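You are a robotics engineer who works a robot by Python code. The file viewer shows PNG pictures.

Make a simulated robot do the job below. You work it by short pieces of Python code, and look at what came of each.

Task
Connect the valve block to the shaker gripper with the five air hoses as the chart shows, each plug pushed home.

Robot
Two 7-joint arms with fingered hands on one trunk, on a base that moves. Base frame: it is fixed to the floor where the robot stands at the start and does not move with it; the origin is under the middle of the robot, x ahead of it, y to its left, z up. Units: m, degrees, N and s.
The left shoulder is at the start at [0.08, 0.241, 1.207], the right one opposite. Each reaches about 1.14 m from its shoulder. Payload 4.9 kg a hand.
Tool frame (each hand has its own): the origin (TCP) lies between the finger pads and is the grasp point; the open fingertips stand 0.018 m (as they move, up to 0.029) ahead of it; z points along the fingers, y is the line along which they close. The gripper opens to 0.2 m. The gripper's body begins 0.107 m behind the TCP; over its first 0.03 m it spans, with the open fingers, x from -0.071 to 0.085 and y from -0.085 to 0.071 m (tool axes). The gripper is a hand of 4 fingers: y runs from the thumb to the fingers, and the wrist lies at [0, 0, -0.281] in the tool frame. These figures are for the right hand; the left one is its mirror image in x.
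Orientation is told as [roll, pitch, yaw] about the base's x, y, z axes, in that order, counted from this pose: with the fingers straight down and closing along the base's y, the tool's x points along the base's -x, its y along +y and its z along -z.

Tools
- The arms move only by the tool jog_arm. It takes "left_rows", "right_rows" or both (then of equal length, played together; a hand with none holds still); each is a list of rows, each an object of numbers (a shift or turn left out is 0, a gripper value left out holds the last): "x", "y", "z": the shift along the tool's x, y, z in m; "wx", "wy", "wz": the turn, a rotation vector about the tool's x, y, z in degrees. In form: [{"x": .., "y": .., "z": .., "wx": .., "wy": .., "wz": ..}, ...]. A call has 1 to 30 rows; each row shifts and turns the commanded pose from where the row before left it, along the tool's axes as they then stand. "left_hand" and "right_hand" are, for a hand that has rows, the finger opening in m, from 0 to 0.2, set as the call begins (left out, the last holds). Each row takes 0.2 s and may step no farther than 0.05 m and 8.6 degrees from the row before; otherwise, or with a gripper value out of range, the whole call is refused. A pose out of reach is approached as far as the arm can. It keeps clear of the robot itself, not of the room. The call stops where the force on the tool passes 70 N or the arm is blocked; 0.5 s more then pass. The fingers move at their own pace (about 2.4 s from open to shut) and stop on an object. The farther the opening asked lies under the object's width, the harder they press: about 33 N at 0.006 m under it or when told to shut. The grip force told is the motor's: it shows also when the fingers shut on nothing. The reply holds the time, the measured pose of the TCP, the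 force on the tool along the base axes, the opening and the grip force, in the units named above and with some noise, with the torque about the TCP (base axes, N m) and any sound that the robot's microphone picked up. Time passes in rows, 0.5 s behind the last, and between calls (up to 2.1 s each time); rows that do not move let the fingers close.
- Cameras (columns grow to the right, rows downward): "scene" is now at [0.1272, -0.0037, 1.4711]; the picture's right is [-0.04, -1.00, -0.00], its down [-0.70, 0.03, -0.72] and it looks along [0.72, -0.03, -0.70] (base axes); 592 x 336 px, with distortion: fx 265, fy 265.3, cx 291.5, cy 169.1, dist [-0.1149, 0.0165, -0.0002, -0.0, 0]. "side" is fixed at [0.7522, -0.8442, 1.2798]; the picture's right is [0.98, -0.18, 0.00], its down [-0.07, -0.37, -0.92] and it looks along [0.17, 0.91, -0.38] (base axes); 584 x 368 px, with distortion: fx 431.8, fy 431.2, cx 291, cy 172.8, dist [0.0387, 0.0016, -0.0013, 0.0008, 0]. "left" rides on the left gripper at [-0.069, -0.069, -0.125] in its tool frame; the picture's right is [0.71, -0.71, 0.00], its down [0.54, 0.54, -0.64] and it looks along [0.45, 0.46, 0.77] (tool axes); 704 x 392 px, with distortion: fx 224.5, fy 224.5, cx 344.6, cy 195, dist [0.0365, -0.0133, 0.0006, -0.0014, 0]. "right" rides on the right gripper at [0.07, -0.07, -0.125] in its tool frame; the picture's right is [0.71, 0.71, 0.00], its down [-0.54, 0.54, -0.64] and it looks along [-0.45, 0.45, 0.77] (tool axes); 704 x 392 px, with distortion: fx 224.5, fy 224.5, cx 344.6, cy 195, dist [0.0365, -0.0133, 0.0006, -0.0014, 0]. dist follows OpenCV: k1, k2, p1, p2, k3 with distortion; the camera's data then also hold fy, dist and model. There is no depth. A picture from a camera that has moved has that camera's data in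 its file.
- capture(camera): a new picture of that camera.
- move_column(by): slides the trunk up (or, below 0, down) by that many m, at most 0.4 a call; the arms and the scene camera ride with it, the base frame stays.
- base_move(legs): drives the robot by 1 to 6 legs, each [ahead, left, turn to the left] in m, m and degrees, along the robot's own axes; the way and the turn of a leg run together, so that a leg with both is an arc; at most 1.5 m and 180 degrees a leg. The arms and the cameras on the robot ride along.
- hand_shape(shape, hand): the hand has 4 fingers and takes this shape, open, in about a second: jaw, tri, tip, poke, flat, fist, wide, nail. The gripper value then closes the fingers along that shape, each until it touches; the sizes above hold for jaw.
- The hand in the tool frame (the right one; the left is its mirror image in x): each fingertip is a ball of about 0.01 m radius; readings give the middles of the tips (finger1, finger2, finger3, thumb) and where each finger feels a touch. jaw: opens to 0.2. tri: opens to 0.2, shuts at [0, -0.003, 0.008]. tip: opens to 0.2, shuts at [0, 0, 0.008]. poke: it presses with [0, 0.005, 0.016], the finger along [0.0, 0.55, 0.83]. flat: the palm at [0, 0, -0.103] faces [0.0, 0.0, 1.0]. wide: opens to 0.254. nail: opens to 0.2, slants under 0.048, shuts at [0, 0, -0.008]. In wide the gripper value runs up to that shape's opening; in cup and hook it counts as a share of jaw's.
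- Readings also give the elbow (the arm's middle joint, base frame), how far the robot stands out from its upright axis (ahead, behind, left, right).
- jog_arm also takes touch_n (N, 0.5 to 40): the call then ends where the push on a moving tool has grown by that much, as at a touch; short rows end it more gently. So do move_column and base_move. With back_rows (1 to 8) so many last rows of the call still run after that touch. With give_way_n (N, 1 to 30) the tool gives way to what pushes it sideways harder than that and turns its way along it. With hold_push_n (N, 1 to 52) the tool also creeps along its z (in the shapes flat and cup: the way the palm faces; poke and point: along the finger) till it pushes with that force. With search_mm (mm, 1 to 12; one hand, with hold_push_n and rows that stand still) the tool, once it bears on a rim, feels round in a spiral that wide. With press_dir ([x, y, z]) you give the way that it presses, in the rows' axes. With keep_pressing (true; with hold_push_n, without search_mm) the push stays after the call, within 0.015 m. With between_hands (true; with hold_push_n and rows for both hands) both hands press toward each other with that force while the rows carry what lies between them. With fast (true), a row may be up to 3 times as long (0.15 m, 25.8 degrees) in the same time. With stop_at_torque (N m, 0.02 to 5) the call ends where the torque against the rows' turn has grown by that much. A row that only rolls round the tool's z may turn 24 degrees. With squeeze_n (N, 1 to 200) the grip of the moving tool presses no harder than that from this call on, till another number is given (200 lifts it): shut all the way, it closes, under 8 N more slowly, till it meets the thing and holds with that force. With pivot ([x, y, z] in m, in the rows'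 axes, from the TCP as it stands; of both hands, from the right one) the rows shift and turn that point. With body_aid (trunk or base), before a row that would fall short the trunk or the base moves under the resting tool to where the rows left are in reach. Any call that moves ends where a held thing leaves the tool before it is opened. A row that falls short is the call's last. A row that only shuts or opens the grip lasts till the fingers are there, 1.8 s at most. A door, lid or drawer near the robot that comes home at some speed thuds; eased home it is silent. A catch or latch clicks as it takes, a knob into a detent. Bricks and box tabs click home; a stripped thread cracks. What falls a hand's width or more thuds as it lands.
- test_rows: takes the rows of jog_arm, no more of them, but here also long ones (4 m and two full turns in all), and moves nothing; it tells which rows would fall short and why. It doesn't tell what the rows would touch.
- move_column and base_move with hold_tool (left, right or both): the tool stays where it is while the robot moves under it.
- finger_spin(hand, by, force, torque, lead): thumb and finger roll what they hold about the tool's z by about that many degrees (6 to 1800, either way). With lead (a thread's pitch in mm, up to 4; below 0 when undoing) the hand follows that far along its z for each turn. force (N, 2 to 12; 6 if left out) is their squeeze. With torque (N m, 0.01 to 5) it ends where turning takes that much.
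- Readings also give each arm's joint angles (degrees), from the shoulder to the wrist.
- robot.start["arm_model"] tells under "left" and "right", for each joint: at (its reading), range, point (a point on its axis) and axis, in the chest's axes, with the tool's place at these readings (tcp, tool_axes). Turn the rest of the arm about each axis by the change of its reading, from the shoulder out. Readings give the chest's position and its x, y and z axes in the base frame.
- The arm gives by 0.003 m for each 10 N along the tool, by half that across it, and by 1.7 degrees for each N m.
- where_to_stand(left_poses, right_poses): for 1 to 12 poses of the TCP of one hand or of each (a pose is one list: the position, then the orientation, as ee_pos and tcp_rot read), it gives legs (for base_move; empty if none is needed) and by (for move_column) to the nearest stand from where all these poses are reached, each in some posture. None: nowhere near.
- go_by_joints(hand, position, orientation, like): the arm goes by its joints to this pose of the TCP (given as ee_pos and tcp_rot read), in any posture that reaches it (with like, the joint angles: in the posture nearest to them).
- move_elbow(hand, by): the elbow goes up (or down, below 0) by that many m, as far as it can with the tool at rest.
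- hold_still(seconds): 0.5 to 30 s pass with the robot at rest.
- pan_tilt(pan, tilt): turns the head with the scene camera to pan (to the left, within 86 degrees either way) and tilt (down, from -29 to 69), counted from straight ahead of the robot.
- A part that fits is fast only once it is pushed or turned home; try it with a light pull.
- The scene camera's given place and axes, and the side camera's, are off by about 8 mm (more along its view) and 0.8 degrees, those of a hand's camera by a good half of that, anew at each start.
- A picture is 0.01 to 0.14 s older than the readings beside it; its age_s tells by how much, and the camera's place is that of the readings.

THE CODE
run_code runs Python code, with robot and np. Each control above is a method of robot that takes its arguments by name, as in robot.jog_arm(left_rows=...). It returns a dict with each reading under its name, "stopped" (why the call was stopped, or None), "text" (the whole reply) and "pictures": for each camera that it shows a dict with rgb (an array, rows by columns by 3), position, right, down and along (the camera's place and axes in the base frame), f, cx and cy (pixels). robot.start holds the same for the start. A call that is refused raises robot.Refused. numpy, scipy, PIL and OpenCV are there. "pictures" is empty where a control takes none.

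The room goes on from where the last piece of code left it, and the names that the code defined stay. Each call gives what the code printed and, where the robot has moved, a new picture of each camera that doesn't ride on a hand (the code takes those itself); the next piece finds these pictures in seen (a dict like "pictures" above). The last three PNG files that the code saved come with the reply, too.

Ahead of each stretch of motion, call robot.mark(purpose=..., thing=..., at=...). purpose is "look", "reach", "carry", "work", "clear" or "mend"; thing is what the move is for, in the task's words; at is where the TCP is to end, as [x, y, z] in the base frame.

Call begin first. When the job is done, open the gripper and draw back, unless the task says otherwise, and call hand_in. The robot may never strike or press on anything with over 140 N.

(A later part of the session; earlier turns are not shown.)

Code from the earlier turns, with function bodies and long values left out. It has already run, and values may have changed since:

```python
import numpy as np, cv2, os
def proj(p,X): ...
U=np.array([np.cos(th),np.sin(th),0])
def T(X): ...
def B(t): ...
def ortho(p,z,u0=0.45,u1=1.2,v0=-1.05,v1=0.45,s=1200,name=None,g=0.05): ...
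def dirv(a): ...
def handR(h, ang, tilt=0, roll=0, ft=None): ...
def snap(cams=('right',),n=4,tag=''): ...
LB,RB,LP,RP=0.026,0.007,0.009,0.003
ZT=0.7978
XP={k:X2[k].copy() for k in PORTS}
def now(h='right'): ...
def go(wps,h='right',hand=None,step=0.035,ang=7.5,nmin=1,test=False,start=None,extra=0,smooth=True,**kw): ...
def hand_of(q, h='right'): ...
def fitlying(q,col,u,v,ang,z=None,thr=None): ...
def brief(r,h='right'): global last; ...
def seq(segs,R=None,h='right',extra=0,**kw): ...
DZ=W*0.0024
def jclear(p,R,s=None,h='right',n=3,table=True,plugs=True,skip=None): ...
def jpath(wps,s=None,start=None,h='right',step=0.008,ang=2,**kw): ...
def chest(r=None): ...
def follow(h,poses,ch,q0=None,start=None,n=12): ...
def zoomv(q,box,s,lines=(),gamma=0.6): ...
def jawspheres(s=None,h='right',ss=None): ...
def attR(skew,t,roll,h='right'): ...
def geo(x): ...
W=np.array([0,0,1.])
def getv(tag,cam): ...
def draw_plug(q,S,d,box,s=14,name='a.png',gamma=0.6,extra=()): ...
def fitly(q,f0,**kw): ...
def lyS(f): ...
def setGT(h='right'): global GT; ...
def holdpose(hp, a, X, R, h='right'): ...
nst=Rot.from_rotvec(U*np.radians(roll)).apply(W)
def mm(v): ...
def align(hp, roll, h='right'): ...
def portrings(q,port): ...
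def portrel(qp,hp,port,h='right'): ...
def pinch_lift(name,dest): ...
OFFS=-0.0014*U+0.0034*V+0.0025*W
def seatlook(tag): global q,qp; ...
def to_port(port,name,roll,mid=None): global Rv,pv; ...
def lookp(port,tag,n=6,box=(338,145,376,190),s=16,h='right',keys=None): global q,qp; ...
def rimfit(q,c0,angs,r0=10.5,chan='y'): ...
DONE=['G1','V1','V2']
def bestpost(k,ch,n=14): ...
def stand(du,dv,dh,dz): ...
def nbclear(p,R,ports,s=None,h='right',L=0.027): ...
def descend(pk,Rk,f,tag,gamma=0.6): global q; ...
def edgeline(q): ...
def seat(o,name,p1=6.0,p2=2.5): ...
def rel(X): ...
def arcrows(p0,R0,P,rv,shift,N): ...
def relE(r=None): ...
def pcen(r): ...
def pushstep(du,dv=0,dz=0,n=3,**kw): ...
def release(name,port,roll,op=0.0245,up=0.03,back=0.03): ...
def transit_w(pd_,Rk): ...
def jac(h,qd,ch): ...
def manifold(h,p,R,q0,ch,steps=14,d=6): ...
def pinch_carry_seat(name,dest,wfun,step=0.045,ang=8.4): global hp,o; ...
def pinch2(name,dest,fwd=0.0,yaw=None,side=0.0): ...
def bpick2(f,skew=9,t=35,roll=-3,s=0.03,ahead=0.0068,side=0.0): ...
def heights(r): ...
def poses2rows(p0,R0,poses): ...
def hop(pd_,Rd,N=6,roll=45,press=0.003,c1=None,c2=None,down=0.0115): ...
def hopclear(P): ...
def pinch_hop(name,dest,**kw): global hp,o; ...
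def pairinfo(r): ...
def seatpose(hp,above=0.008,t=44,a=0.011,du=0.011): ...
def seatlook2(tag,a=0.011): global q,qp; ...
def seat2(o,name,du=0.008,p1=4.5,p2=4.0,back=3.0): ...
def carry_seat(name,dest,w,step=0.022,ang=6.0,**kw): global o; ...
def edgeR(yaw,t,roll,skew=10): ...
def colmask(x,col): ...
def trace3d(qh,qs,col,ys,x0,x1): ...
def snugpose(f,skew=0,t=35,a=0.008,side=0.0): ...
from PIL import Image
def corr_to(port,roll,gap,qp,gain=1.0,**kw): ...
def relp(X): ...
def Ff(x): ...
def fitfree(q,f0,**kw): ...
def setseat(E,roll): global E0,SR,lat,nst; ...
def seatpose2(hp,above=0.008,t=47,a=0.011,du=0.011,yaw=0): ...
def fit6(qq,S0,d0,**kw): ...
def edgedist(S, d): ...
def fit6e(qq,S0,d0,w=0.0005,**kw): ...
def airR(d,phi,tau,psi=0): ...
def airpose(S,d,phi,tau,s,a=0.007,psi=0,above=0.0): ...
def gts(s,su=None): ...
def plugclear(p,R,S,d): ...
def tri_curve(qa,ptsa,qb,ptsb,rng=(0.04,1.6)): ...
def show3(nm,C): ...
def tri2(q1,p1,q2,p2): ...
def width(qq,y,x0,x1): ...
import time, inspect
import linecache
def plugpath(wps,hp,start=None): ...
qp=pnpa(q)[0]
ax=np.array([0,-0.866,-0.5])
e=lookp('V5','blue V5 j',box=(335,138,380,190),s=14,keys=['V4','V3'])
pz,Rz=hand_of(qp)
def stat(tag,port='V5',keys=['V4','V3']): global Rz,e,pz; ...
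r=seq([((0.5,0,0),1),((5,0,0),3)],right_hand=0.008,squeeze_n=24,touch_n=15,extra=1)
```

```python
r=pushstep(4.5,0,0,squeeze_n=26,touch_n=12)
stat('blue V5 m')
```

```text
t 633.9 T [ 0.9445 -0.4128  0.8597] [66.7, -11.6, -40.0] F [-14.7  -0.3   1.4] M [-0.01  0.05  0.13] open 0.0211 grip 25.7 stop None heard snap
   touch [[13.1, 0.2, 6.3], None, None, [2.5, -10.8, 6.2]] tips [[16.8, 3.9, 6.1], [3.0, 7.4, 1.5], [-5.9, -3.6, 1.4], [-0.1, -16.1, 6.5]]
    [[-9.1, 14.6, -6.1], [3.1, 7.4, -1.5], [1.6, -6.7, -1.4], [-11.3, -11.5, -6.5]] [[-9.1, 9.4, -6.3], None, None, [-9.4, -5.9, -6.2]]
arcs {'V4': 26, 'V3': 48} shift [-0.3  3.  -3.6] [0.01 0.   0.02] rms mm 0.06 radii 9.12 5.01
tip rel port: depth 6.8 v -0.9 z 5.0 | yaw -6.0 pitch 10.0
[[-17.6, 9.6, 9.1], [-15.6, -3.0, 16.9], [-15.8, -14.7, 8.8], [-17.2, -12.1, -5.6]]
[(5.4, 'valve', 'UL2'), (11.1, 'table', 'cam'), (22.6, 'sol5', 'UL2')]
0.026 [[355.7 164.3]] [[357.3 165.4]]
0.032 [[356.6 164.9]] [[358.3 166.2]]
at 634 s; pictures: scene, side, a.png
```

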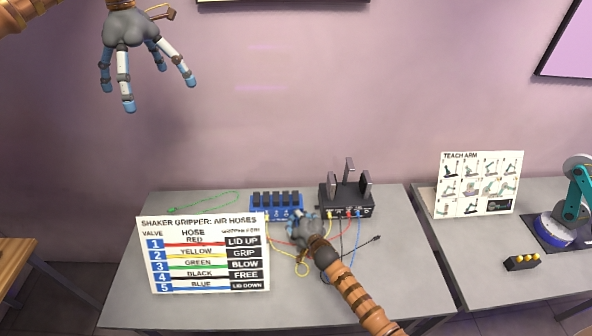

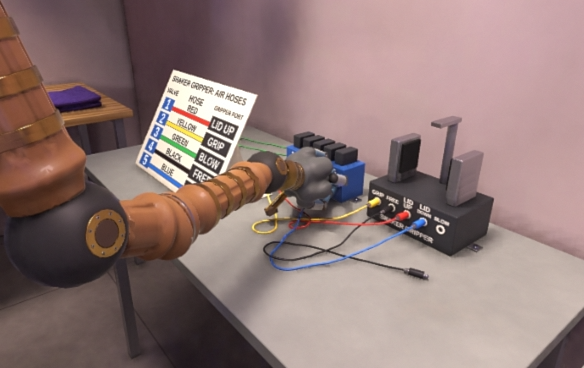

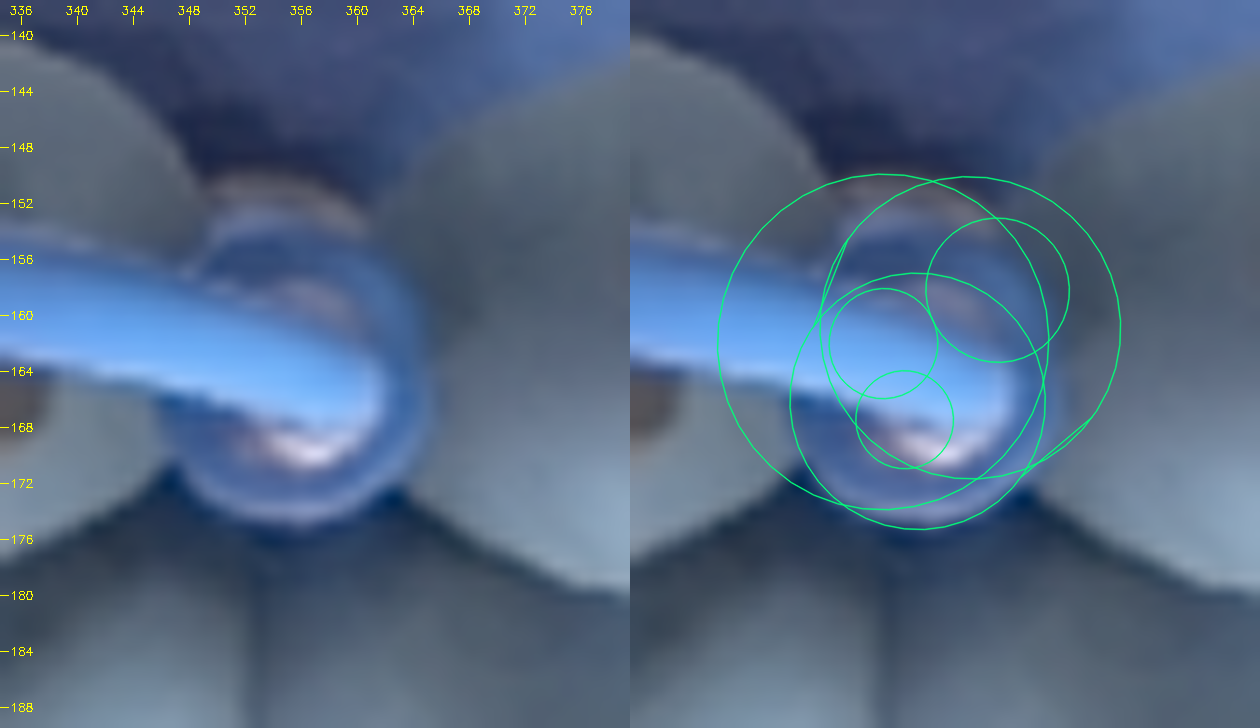

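```python
r=pushstep(-8.5,0,0.3)
Fu=T(np.array(r['right_force']))[0]; print(Fu)
if Fu>2.5:
    DONE.append('V5'); r=release('blue','V5',30,up=0.045,back=0.04)
    snap(['right','side','scene'],3,'V5 done'); q=getv('V5 done','right')
    Image.fromarray(cv2.resize(q['rgb'],None,fx=2,fy=2,interpolation=cv2.INTER_CUBIC)).save('c.png')
    ortho(getv('V5 done','scene'),ZT+0.006,0.55,1.02,-0.85,-0.20,1900,'b.png',g=0.04)
    ortho(getv('V5 done','side'),ZT+0.006,0.55,1.02,-0.85,-0.20,1900,'a.png',g=0.04)
```

```text
t 635.1 T [ 0.9451 -0.4132  0.86  ] [66.9, -11.7, -40.3] F [ 5.5  1.9 -0.2] M [ 0.01 -0.09 -0.02] open 0.0208 grip 25.7 stop None heard None
   touch [[13.0, -0.5, 6.2], None, None, [3.1, -11.2, 5.8]] tips [[16.8, 3.9, 6.1], [3.0, 7.4, 1.5], [-5.9, -3.6, 1.4], [-0.1, -16.1, 6.5]]
    [[-9.1, 14.6, -6.1], [3.1, 7.4, -1.5], [1.6, -6.7, -1.4], [-11.3, -11.5, -6.5]] [[-9.5, 8.8, -6.2], None, None, [-10.1, -5.7, -5.8]]
5.475813533181988
t 638.2 T [ 0.9026 -0.4364  0.8995] [66.8, -11.7, -40.3] F [ 0.8 -0.2 -0.1] M [ 0.02 -0.03 -0.05] open 0.0244 grip 0.2 stop None heard None
   touch [] tips [[22.1, -0.1, 8.4], [-0.3, 22.2, 8.3], [-22.0, -0.5, 8.0], [0.0, -22.2, 7.6]]
at 638 s; pictures: scene, side, c.png, b.png, a.png
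```

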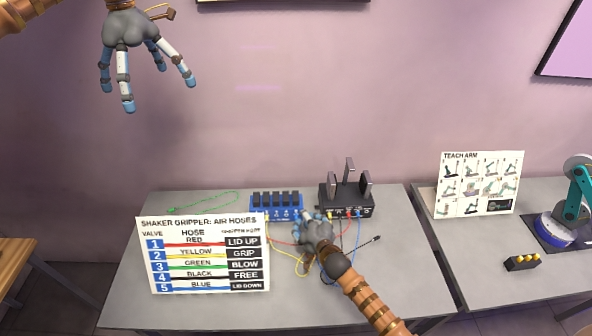

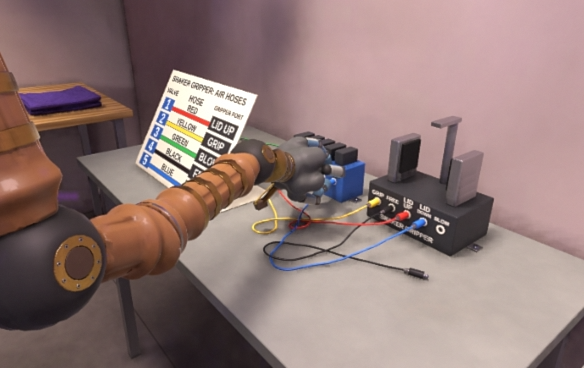

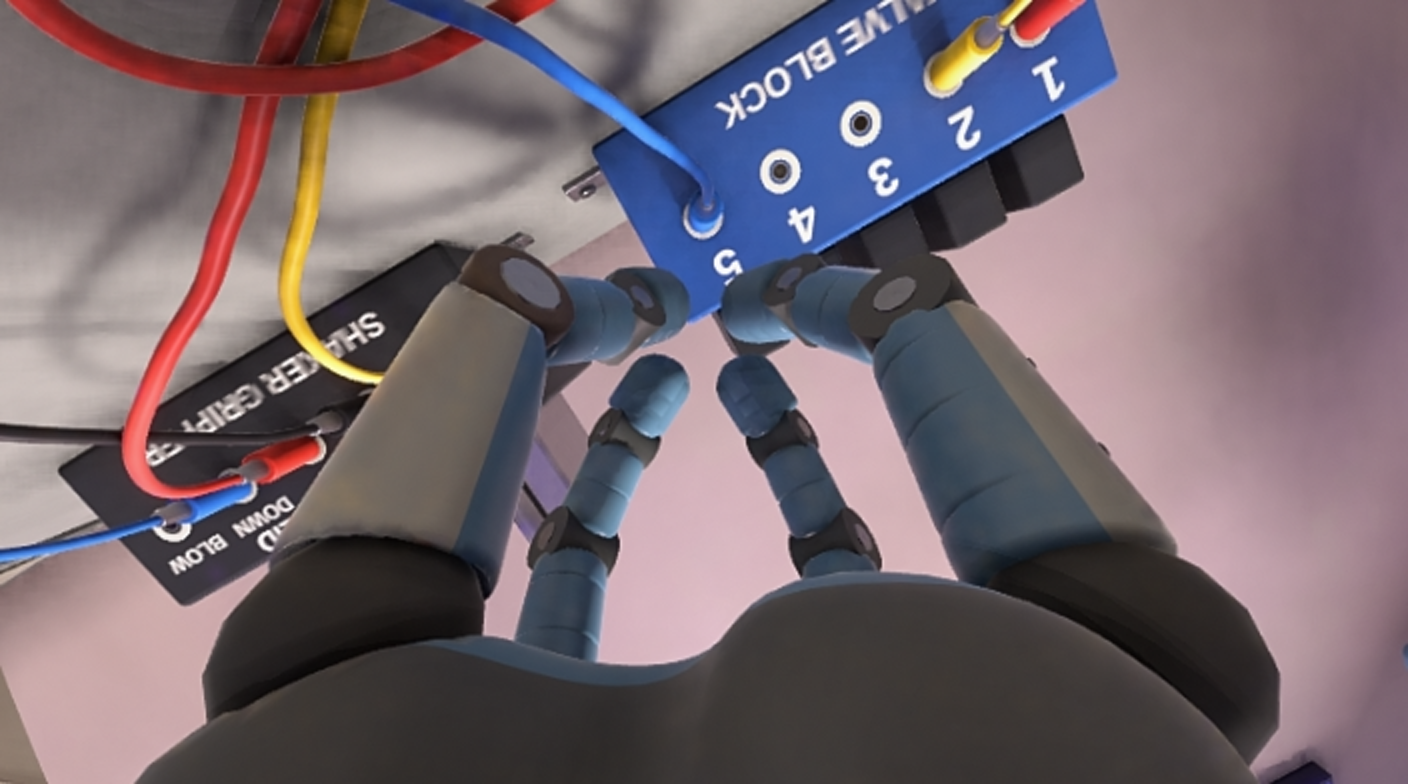

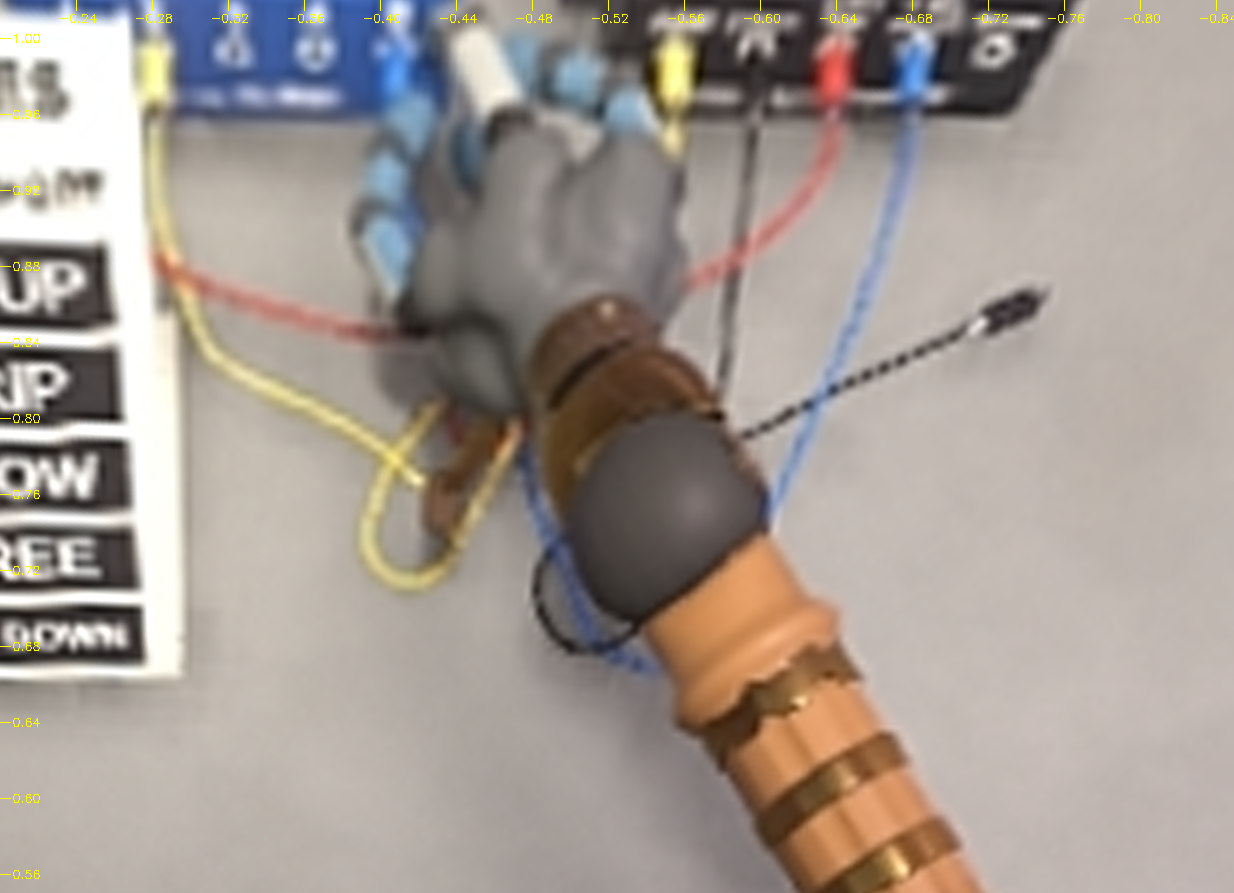

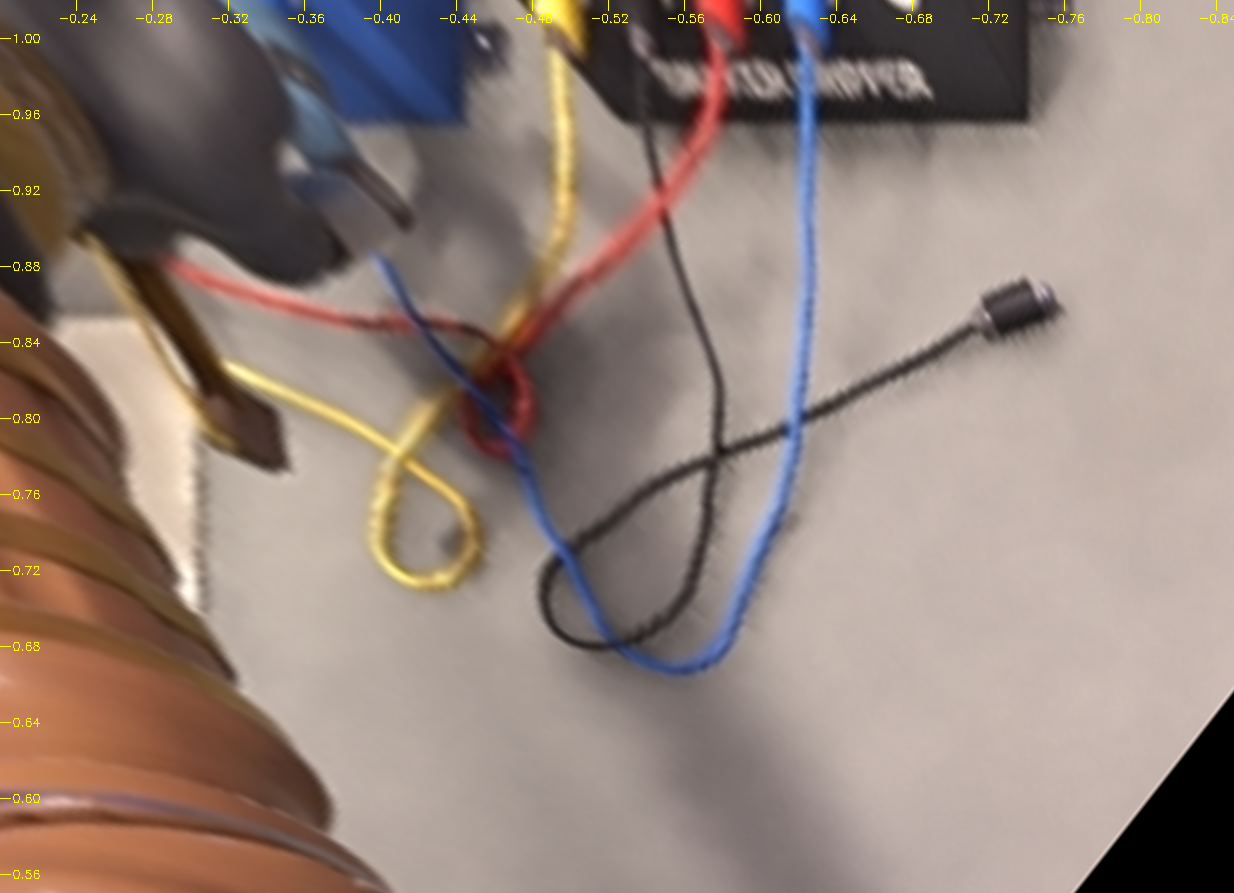

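```python
print(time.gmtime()[3:5],DONE)
qd=getv('V5 done','side'); qs=getv('V5 done','scene')
fk=fitlying(qd,'k',0.857,-0.735,-65); print(fk, fitlying(qs,'k',0.857,-0.735,-65))
draw_plug(qd,*lyS(fk),(395,255,440,290),s=14)
GTS={'LL':(-5,15,-5.5),'UL':(8.5,6.5,-4),'UR':(5,-8,-3),'LR':(-11.8,-12,-6.8)}
hps=np.array([-0.0165,0.0035,-0.002,-5,-50])
D0=list(DONE)
for port,extra in (('V4',[]),('V3',['V4'])):
    DONE[:]=D0+extra
    for roll in (-10,0,10,15,20,30,45):
        out=[]
        for dt in (0,10):
            hq_=hps-np.array([0,0,0,0,dt]); GT=dict(GTS); Rv=align(hq_,roll); pe,_=holdpose(hq_,LB,XP[port]+OFFS,Rv)
            c=[x for x in jclear(pe,Rv,None,n=5) if x[1]!='valve'][:2]; GT=gts(15.5); c2=[x for x in jclear(pe-0.004*U,Rv,None,n=5) if x[1]!='valve'][:1]; out.append((c,c2))
        print(port,roll,out)
DONE[:]=D0
```

```text
(12, 28) ['G1', 'V1', 'V2', 'G2', 'G3', 'G4', 'V5']
(np.float64(0.8553253506764332), np.float64(-0.7349359676166909), np.float64(-68.33913744345598)) (np.float64(0.8554028389110269), np.float64(-0.7311823267429304), np.float64(-65.19757340552621))
V4 -10 [([(2.3, 'plugV5', 'LR1'), (10.9, 'chart', 'wrist')], [(0.5, 'plugV5', 'LR1')]), ([(1.3, 'plugV5', 'LR1'), (15.4, 'chart', 'wrist')], [(-0.1, 'plugV5', 'LR1')])]
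V4 0 [([(0.4, 'plugV5', 'LR1'), (16.4, 'sol5', 'UR1')], [(0.3, 'plugV5', 'LR1')]), ([(0.7, 'plugV5', 'LR1'), (20.0, 'table', 'cam')], [(0.8, 'plugV5', 'LR2')])]
V4 10 [([(0.9, 'plugV5', 'LR1'), (15.7, 'sol4', 'UL2')], [(2.6, 'plugV5', 'LR1')]), ([(2.5, 'plugV5', 'LR1'), (18.3, 'table', 'cam')], [(4.0, 'plugV5', 'LR1')])]
V4 15 [([(2.0, 'plugV5', 'LR1'), (15.5, 'sol4', 'UL2')], [(4.5, 'plugV5', 'LR1')]), ([(4.1, 'plugV5', 'LR1'), (17.6, 'table', 'cam')], [(6.1, 'plugV5', 'LR1')])]
V4 20 [([(3.6, 'plugV5', 'LR1'), (15.5, 'sol4', 'UL2')], [(5.7, 'plugV5', 'UR2')]), ([(6.1, 'plugV5', 'LR1'), (17.0, 'table', 'cam')], [(7.3, 'plugV5', 'UR2')])]
V4 30 [([(1.6, 'plugV5', 'UR2'), (15.5, 'sol4', 'UL2')], [(-0.7, 'plugV5', 'UR2')]), ([(2.4, 'plugV5', 'UR2'), (14.0, 'table', 'LR0')], [(0.8, 'plugV5', 'UR2')])]
V4 45 [([(-9.2, 'plugV5', 'UR1'), (10.0, 'table', 'LR0')], [(-10.3, 'plugV5', 'UR2')]), ([(-8.3, 'plugV5', 'UR1'), (3.9, 'table', 'LR0')], [(-10.0, 'plugV5', 'UR2')])]
V3 -10 [([(-29.1, 'chart', 'wrist'), (-0.7, 'plugV2', 'LL1')], [(-29.1, 'chart', 'wrist')]), ([(-24.8, 'chart', 'wrist'), (-0.4, 'plugV2', 'LL1')], [(-24.1, 'chart', 'wrist')])]
V3 0 [([(-2.5, 'chart', 'wrist'), (0.4, 'plugV4', 'LR1')], [(-2.6, 'chart', 'wrist')]), ([(-3.8, 'chart', 'wrist'), (0.5, 'plugV2', 'LL1')], [(-4.0, 'chart', 'wrist')])]
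V3 10 [([(0.9, 'plugV4', 'LR1'), (4.2, 'plugV2', 'LL1')], [(2.6, 'plugV4', 'LR1')]), ([(2.5, 'plugV4', 'LR1'), (2.9, 'plugV2', 'LL1')], [(2.2, 'plugV2', 'LL1')])]
V3 15 [([(2.0, 'plugV4', 'LR1'), (6.0, 'plugV2', 'LL1')], [(3.3, 'plugV2', 'LL2')]), ([(4.1, 'plugV4', 'LR1'), (4.5, 'plugV2', 'LL1')], [(2.3, 'plugV2', 'LL1')])]
V3 20 [([(3.6, 'plugV4', 'LR1'), (7.9, 'plugV2', 'LL1')], [(4.0, 'plugV2', 'LL2')]), ([(6.1, 'plugV4', 'LR1'), (6.3, 'plugV2', 'LL1')], [(2.7, 'plugV2', 'LL1')])]
V3 30 [([(1.6, 'plugV4', 'UR2'), (11.2, 'plugV2', 'LL2')], [(-0.7, 'plugV4', 'UR2')]), ([(2.4, 'plugV4', 'UR2'), (10.1, 'plugV2', 'LL1')], [(0.8, 'plugV4', 'UR2')])]
V3 45 [([(-9.2, 'plugV4', 'UR1'), (1.5, 'plugV5', 'UR1')], [(-10.3, 'plugV4', 'UR2')]), ([(-8.3, 'plugV4', 'UR1'), (2.4, 'plugV5', 'UR1')], [(-10.0, 'plugV4', 'UR2')])]
at 638 s; pictures: a.png
```

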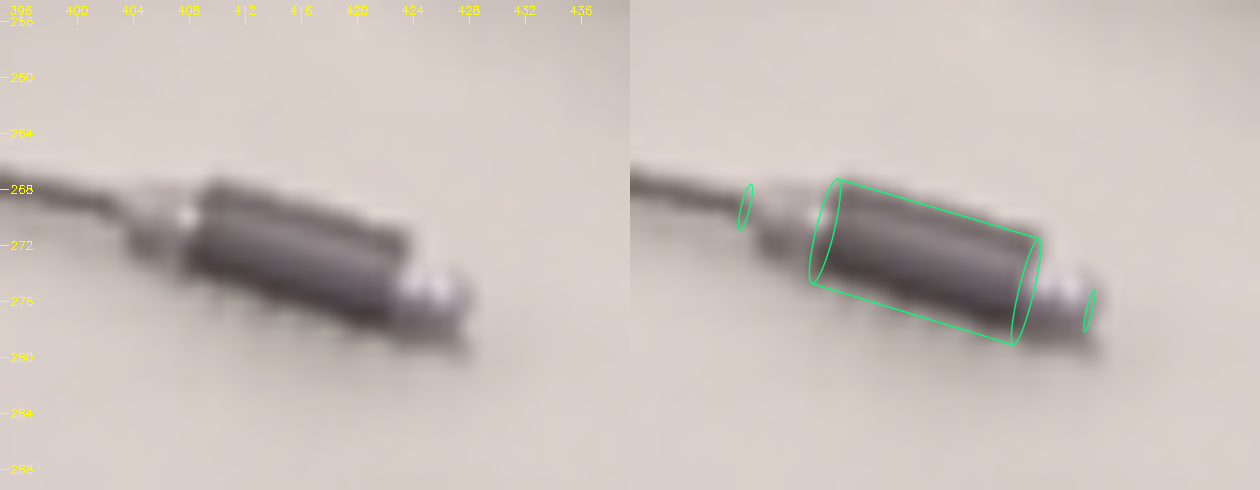

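```python
fk=(0.8554,-0.734,-67)
GT=gts(14.7)
pk,Rk=snugpose(fk,t=35,a=0.0105); print(T(pk),jclear(pk,Rk,None,n=4))
S_,N_=jawspheres(None,'right'); P_=T(S_[:,:3]@Rk.T+pk)
for n_ in ('cam','wristball'): print(n_,np.round(P_[N_.index(n_)],3))
p1,R1=now('right')
w=[(B([0.880,-0.50,0.925]),attR(-8,50,15)),(B([0.855,-0.64,0.92]),attR(-40,38,0)),(pk+0.045*W-0.006*dirv(-67),handR('right',-64,35)),(pk+0.0115*W,Rk)]
print(jpath(w,None)); go(w,test=True)
for o_ in follow('right',w,chest(last)): print(o_)
print(last['right_joints'] if 'right_joints' in last else [k for k in last if 'joint' in k])
print(robot.start['arm_model']['right'])
```

```text
[ 0.8574 -0.7387  0.8253] [(-0.2, 'table', 'LL2'), (42.4, 'plugG4', 'LL0'), (50.1, 'base', 'UL0'), (51.6, 'plugG3', 'LL0')]
cam [ 0.794 -0.589  0.874]
wristball [ 0.794 -0.59   1.056]
[(11.3, 'table', 'LL2', 1.0), (41.4, 'plugG4', 'LL0', 1.0), (41.7, 'plugV5', 'LL2', 0.02), (47.3, 'valve', 'UR2', 0.02), (50.8, 'base', 'UL0', 1.0)]
13 every row is in reach
right fingertips at the last pose, as now bent (base frame): [[1.112, -0.223, 0.821], [1.132, -0.239, 0.839], [1.113, -0.263, 0.838], [1.093, -0.247, 0.821]]
Traceback (most recent call last):
  File "code477", line 9, in <module>
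    for o_ in follow('right',w,chest(last)): print(o_)
              ~~~~~~^^^^^^^^^^^^^^^^^^^^^^^
  File "code134", line 8, in follow
    qd,e=ik(h,p0,R0,qd,ch)
         ~~^^^^^^^^^^^^^^^
  File "code133", line 18, in ik
    p1,R1,pts,axs=fk(h,qd,ch)
                  ~~^^^^^^^^^
TypeError: 'tuple' object is not callable
at 638 s; pictures: scene, side
```

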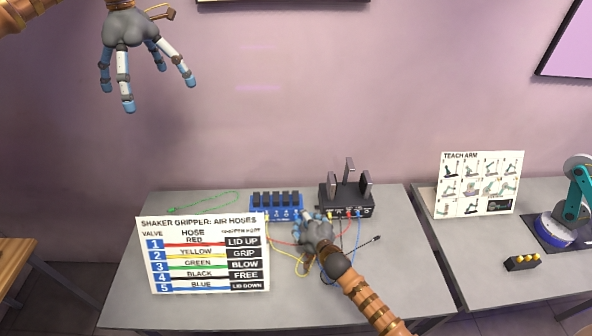

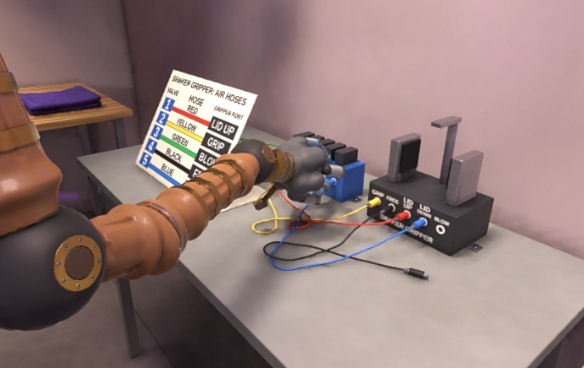

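```python
import ast
def restore(name):
    src=None
    for k in sorted([k for k in linecache.cache if str(k).startswith('code') and k[4:].isdigit()],key=lambda k:int(k[4:])):
        s=''.join(linecache.cache[k][2])
        if 'def '+name+'(' in s:
            try:
                for nd in ast.parse(s).body:
                    if isinstance(nd,ast.FunctionDef) and nd.name==name: src=ast.get_source_segment(s,nd)
            except SyntaxError: pass
    if src: exec(src,globals())
    return src
fkA=(0.8554,-0.734,-67)
print(restore('fk'))
# any other helper that is no longer a function?
names=set()
for k in list(linecache.cache):
    if str(k).startswith('code') and k[4:].isdigit():
        try: names|={nd.name for nd in ast.parse(''.join(linecache.cache[k][2])).body if isinstance(nd,ast.FunctionDef)}
        except SyntaxError: pass
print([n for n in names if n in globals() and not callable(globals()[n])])
for o_ in follow('right',w,chest(last)): print(o_)
```

```text
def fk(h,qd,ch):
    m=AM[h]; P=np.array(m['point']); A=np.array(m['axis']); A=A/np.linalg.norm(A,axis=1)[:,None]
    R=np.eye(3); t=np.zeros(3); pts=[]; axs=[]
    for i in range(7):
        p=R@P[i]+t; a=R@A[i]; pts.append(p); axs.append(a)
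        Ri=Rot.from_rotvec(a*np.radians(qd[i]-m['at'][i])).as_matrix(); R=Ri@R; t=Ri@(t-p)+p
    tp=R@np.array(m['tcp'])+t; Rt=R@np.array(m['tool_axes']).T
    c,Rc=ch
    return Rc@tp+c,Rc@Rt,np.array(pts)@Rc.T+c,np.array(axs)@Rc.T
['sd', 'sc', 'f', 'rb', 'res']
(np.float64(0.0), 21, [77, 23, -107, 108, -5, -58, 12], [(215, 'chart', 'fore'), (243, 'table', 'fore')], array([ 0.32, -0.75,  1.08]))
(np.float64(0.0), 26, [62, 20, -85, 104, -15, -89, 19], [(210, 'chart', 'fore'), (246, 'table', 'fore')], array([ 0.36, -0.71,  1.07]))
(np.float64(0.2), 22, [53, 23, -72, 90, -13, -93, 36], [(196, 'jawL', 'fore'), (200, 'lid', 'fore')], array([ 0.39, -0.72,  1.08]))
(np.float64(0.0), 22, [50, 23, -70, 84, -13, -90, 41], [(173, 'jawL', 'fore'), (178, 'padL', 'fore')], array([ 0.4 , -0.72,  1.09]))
at 638 s; pictures: none, as the robot has not moved
```

```python
w[-1]=(pk+0.0135*W,Rk)
robot.mark(purpose='reach',thing='second black hose plug',at=pk.tolist())
r=go(w,hand=0.023,step=0.035,ang=7.5)
snap(['right'],4,'kA over1'); q=getv('kA over1','right')
Image.fromarray(zoomv(q,(320,95,390,170),12)).save('a.png')
Image.fromarray(cv2.resize(q['rgb'],None,fx=2,fy=2,interpolation=cv2.INTER_CUBIC)).save('c.png')
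pairinfo(r)
```

```text
t 641.9 stop None | T [ 0.8581 -0.7384  0.8394] rpy [26.4, -24.0, -88.8] F [-0.4 -1.3  0.1] M [-0.01  0.02  0.03] open 0.0237 grip 0.0 q [50.1, 22.2, -69.0, 85.9, -14.3, -90.6, 39.3] elb [ 0.39 -0.71  1.08] {"right joints allow a turn about the tool's z of": [140.0, -270.0]}
 settled [ 0.8583 -0.7367  0.84  ] err [0.9 1.9 1.2] [-0.09 -0.08  0.38]
[[-15.7, 15.6, -8.4], [15.9, 15.5, -8.3], [15.2, -15.9, -8.0], [-14.4, -14.6, -7.7]] [] pair 30.2
at 642 s; pictures: scene, side, a.png, c.png
```

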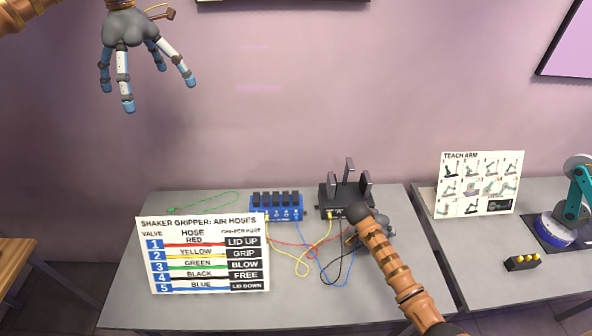

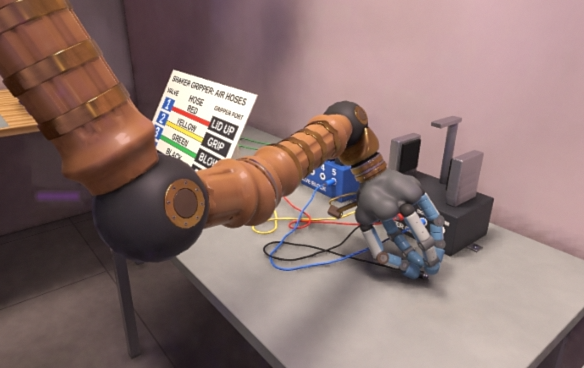

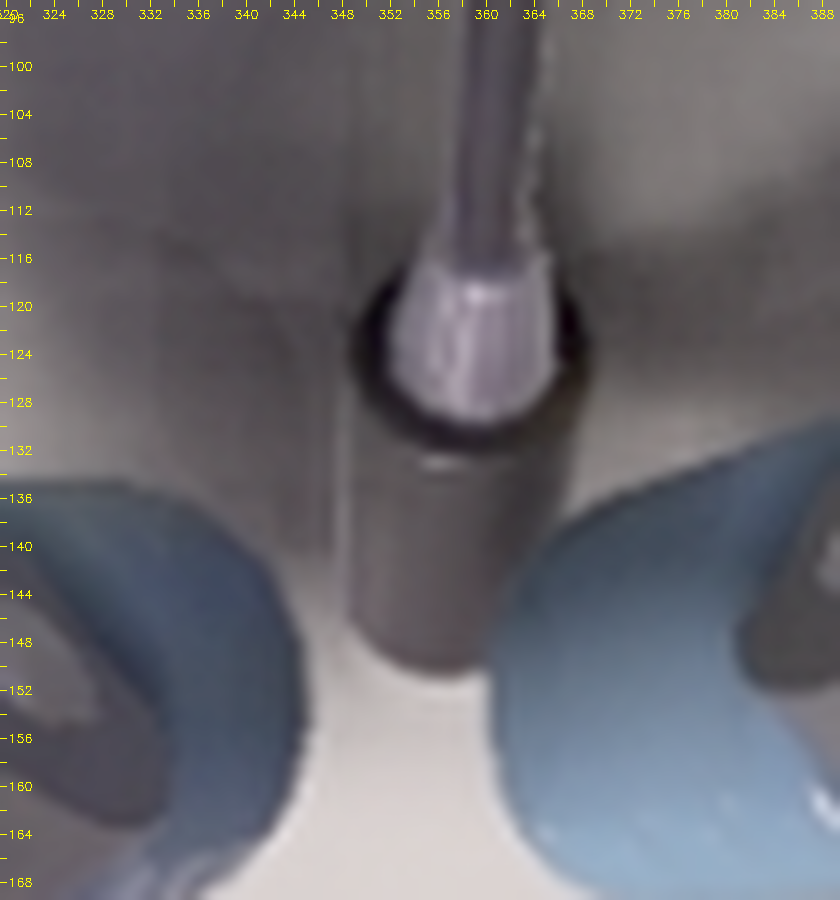

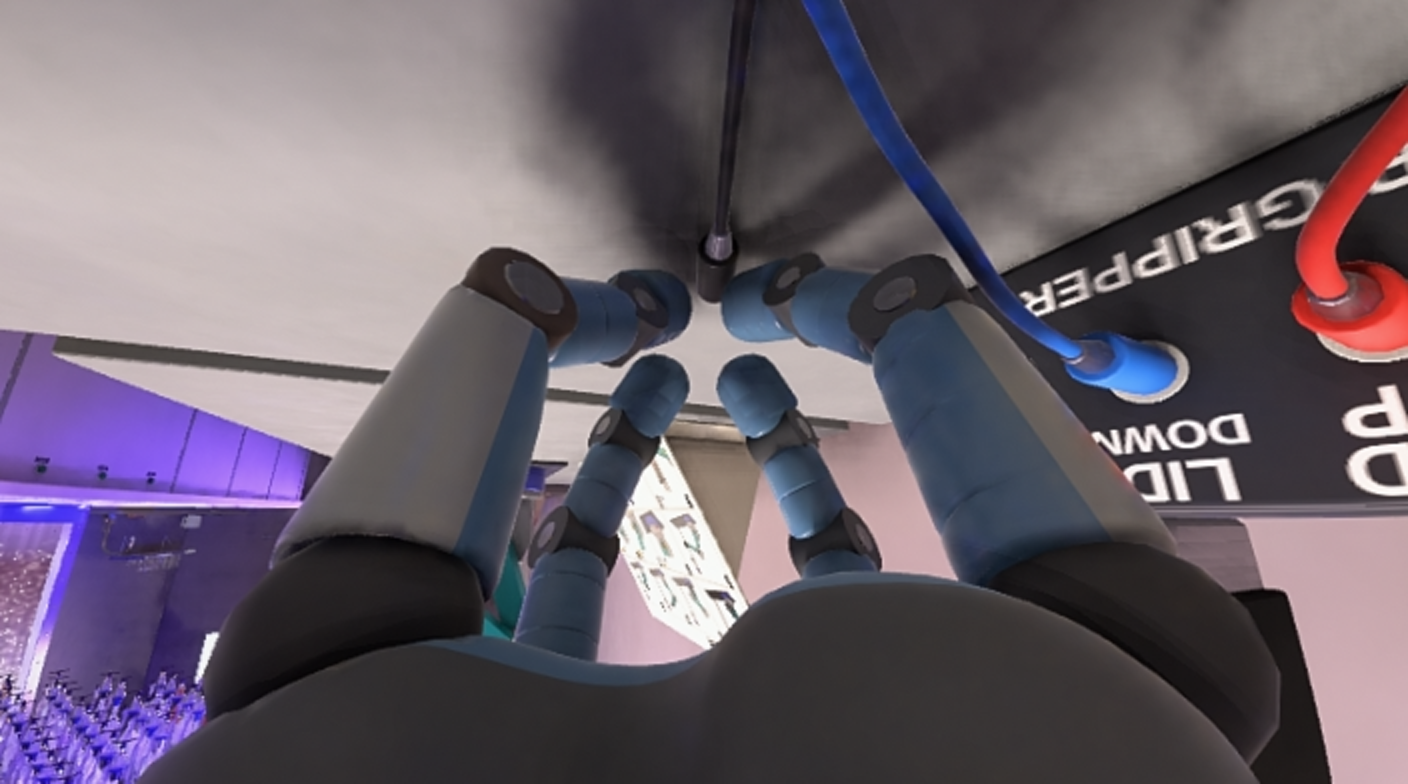

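```python
kwk=dict(rear=[(348.5,123.5),(350.3,119),(353,116.3),(366.5,117.5),(368.8,123.5),(358,132.6),(352,130)],sides=[(348.3,135),(348.3,142),(367.7,131),(366.3,137)],front=[(349.5,147.3),(352.5,150),(356.5,151.2),(359.5,150.6)],tailroot=[(351.8,123.5),(354,128),(358.7,129.7),(363.3,128.2),(365.8,123.5)],tailend=(360.2,114.3))
f1=fitly(q,fkA,**kwk); f2=fitfree(q,f1,**kwk)
p1,R1=now('right')
for f_ in (f1,f2):
    pk2,Rk2=snugpose(f_,t=35,a=0.0105); print(np.round(T(pk2-p1)*1000,1))
draw_plug(q,*lyS(f1),(335,105,380,160),s=13)
```

```text
fit [  0.8594  -0.7288 -66.6571] res [-0.41 -0.66 -0.52 -0.77  0.04 -0.17  0.03  0.33 -0.32 -0.46 -0.53  0.12  0.36  0.56  0.3  -0.14 -0.15 -0.26 -0.4  -0.29 -0.23 -0.6 ]
[ 0.8594 -0.7288] yaw -66.6 pitch 0.6 [-0.38 -0.61 -0.54 -0.83  0.03 -0.18  0.04  0.33 -0.32 -0.35 -0.47 -0.02  0.14  0.3   0.04 -0.15 -0.1  -0.16 -0.32 -0.29 -0.27 -0.83]
[  3.2   3.2 -14.7]
[  3.2   3.3 -14.7]
at 642 s; pictures: a.png
```

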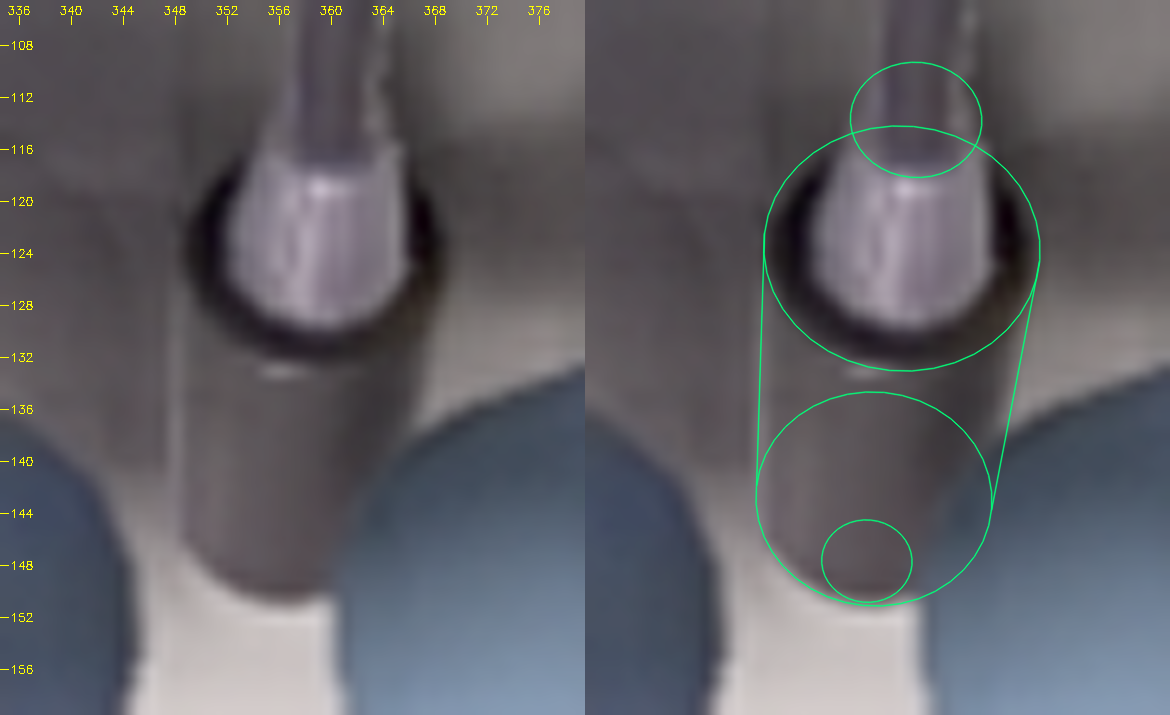

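```python
r=seq([((3.4,4.2,-3.5),2)],extra=1)
snap(['right'],3,'kA over2'); q=getv('kA over2','right')
p1,R1=now('right'); pk2,Rk2=snugpose(f1,t=35,a=0.0102); print(np.round(T(pk2-p1)*1000,1))
draw_plug(q,*lyS(f1),(330,110,380,165),s=13)
```

```text
t 642.5 T [ 0.864  -0.7348  0.8354] [26.4, -24.1, -88.9] F [-0.6 -0.  -0.7] M [-0.02  0.01  0.05] open 0.0237 grip 0.1 stop None heard None
   touch [] tips [[22.1, -0.1, 8.4], [-0.3, 22.2, 8.3], [-22.0, -0.5, 8.0], [-0.2, -20.5, 7.7]]
[ -0.7   1.  -10.8]
at 643 s; pictures: scene, side, a.png
```

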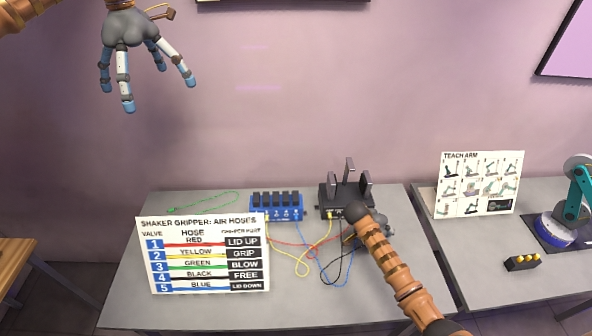

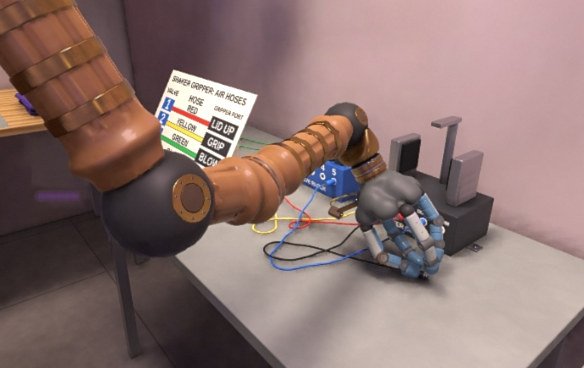

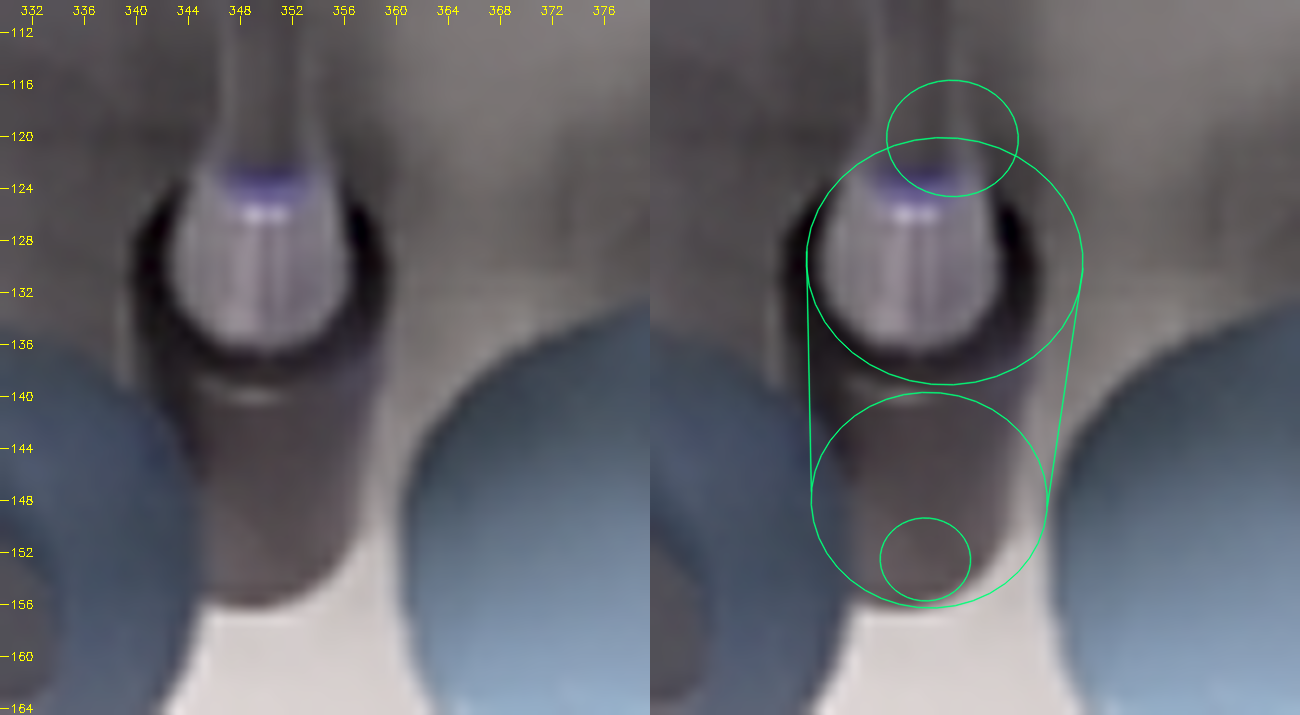

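```python
r=seq([((-1.7,-0.6,-2.5),1),((0,0,-12.5),4)],extra=0); pairinfo(r)
snap(['right'],1,'kA s1')
r=seq([((0,0,0),2),((0,0,2.5),3)],right_hand=0.0125,squeeze_n=10); pairinfo(r)
snap(['right'],1,'kA p1')
robot.mark(purpose='carry',thing='second black hose plug to valve 4',at=(now('right')[0]+0.011*W).tolist())
r=seq([((0,0,4),3),((0,0,7),2)]); pairinfo(r)
snap(['right'],2,'kA l1'); q=getv('kA l1','right')
Image.fromarray(np.hstack([zoomv(getv(t_,'right'),(332,125,380,184),11) for t_ in ('kA s1','kA p1','kA l1')])).save('a.png')
```

```text
t 644.0 T [ 0.8633 -0.7337  0.8263] [26.4, -24.2, -88.9] F [-3.2 -0.2 14.3] M [0.   0.17 0.04] open 0.0227 grip 0.1 stop None heard None
   touch [[17.5, -4.2, 14.1], None, None, [6.0, -18.4, 14.7]] tips [[19.6, 2.7, 7.5], [-0.3, 22.2, 8.3], [-22.0, -0.5, 8.0], [0.2, -18.6, 7.5]]
[[-12.0, 15.8, -7.5], [15.9, 15.5, -8.3], [15.2, -15.9, -8.0], [-13.3, -13.0, -7.5]] [[-15.3, 9.4, -14.1], None, None, [-17.3, -8.8, -14.7]] pair 28.8
t 645.5 T [ 0.8625 -0.7324  0.8231] [26.4, -24.0, -88.8] F [1.3 0.9 3.4] M [ 0.06  0.   -0.01] open 0.0182 grip 5.2 stop None heard None
   touch [[14.4, -0.4, 9.1], None, None, [4.8, -12.0, 10.9]] tips [[17.7, 5.3, 7.4], [1.2, 11.8, 4.5], [-11.0, -1.3, 4.6], [0.4, -14.5, 6.3]]
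[[-8.8, 16.3, -7.4], [7.5, 9.2, -4.5], [6.9, -8.7, -4.6], [-10.5, -10.0, -6.3]] [[-10.5, 9.9, -9.1], None, None, [-11.9, -5.1, -10.9]] pair 26.3
t 646.9 T [ 0.8637 -0.7346  0.8326] [26.4, -24.0, -88.8] F [-0.1 -0.  -0.3] M [-0.02 -0.01 -0.03] open 0.016 grip 4.2 stop None heard None
   touch [[13.6, -1.2, 8.8], None, None, [4.3, -11.7, 9.9]] tips [[16.9, 5.1, 8.0], [0.4, 11.2, 4.9], [-12.1, -0.5, 4.6], [0.1, -16.7, 6.5]]
[[-8.3, 15.6, -8.0], [7.6, 8.2, -4.9], [8.2, -8.9, -4.6], [-11.9, -11.7, -6.5]] [[-10.5, 8.8, -8.8], None, None, [-11.3, -5.2, -9.9]] pair 27.6
at 647 s; pictures: scene, side, a.png
```

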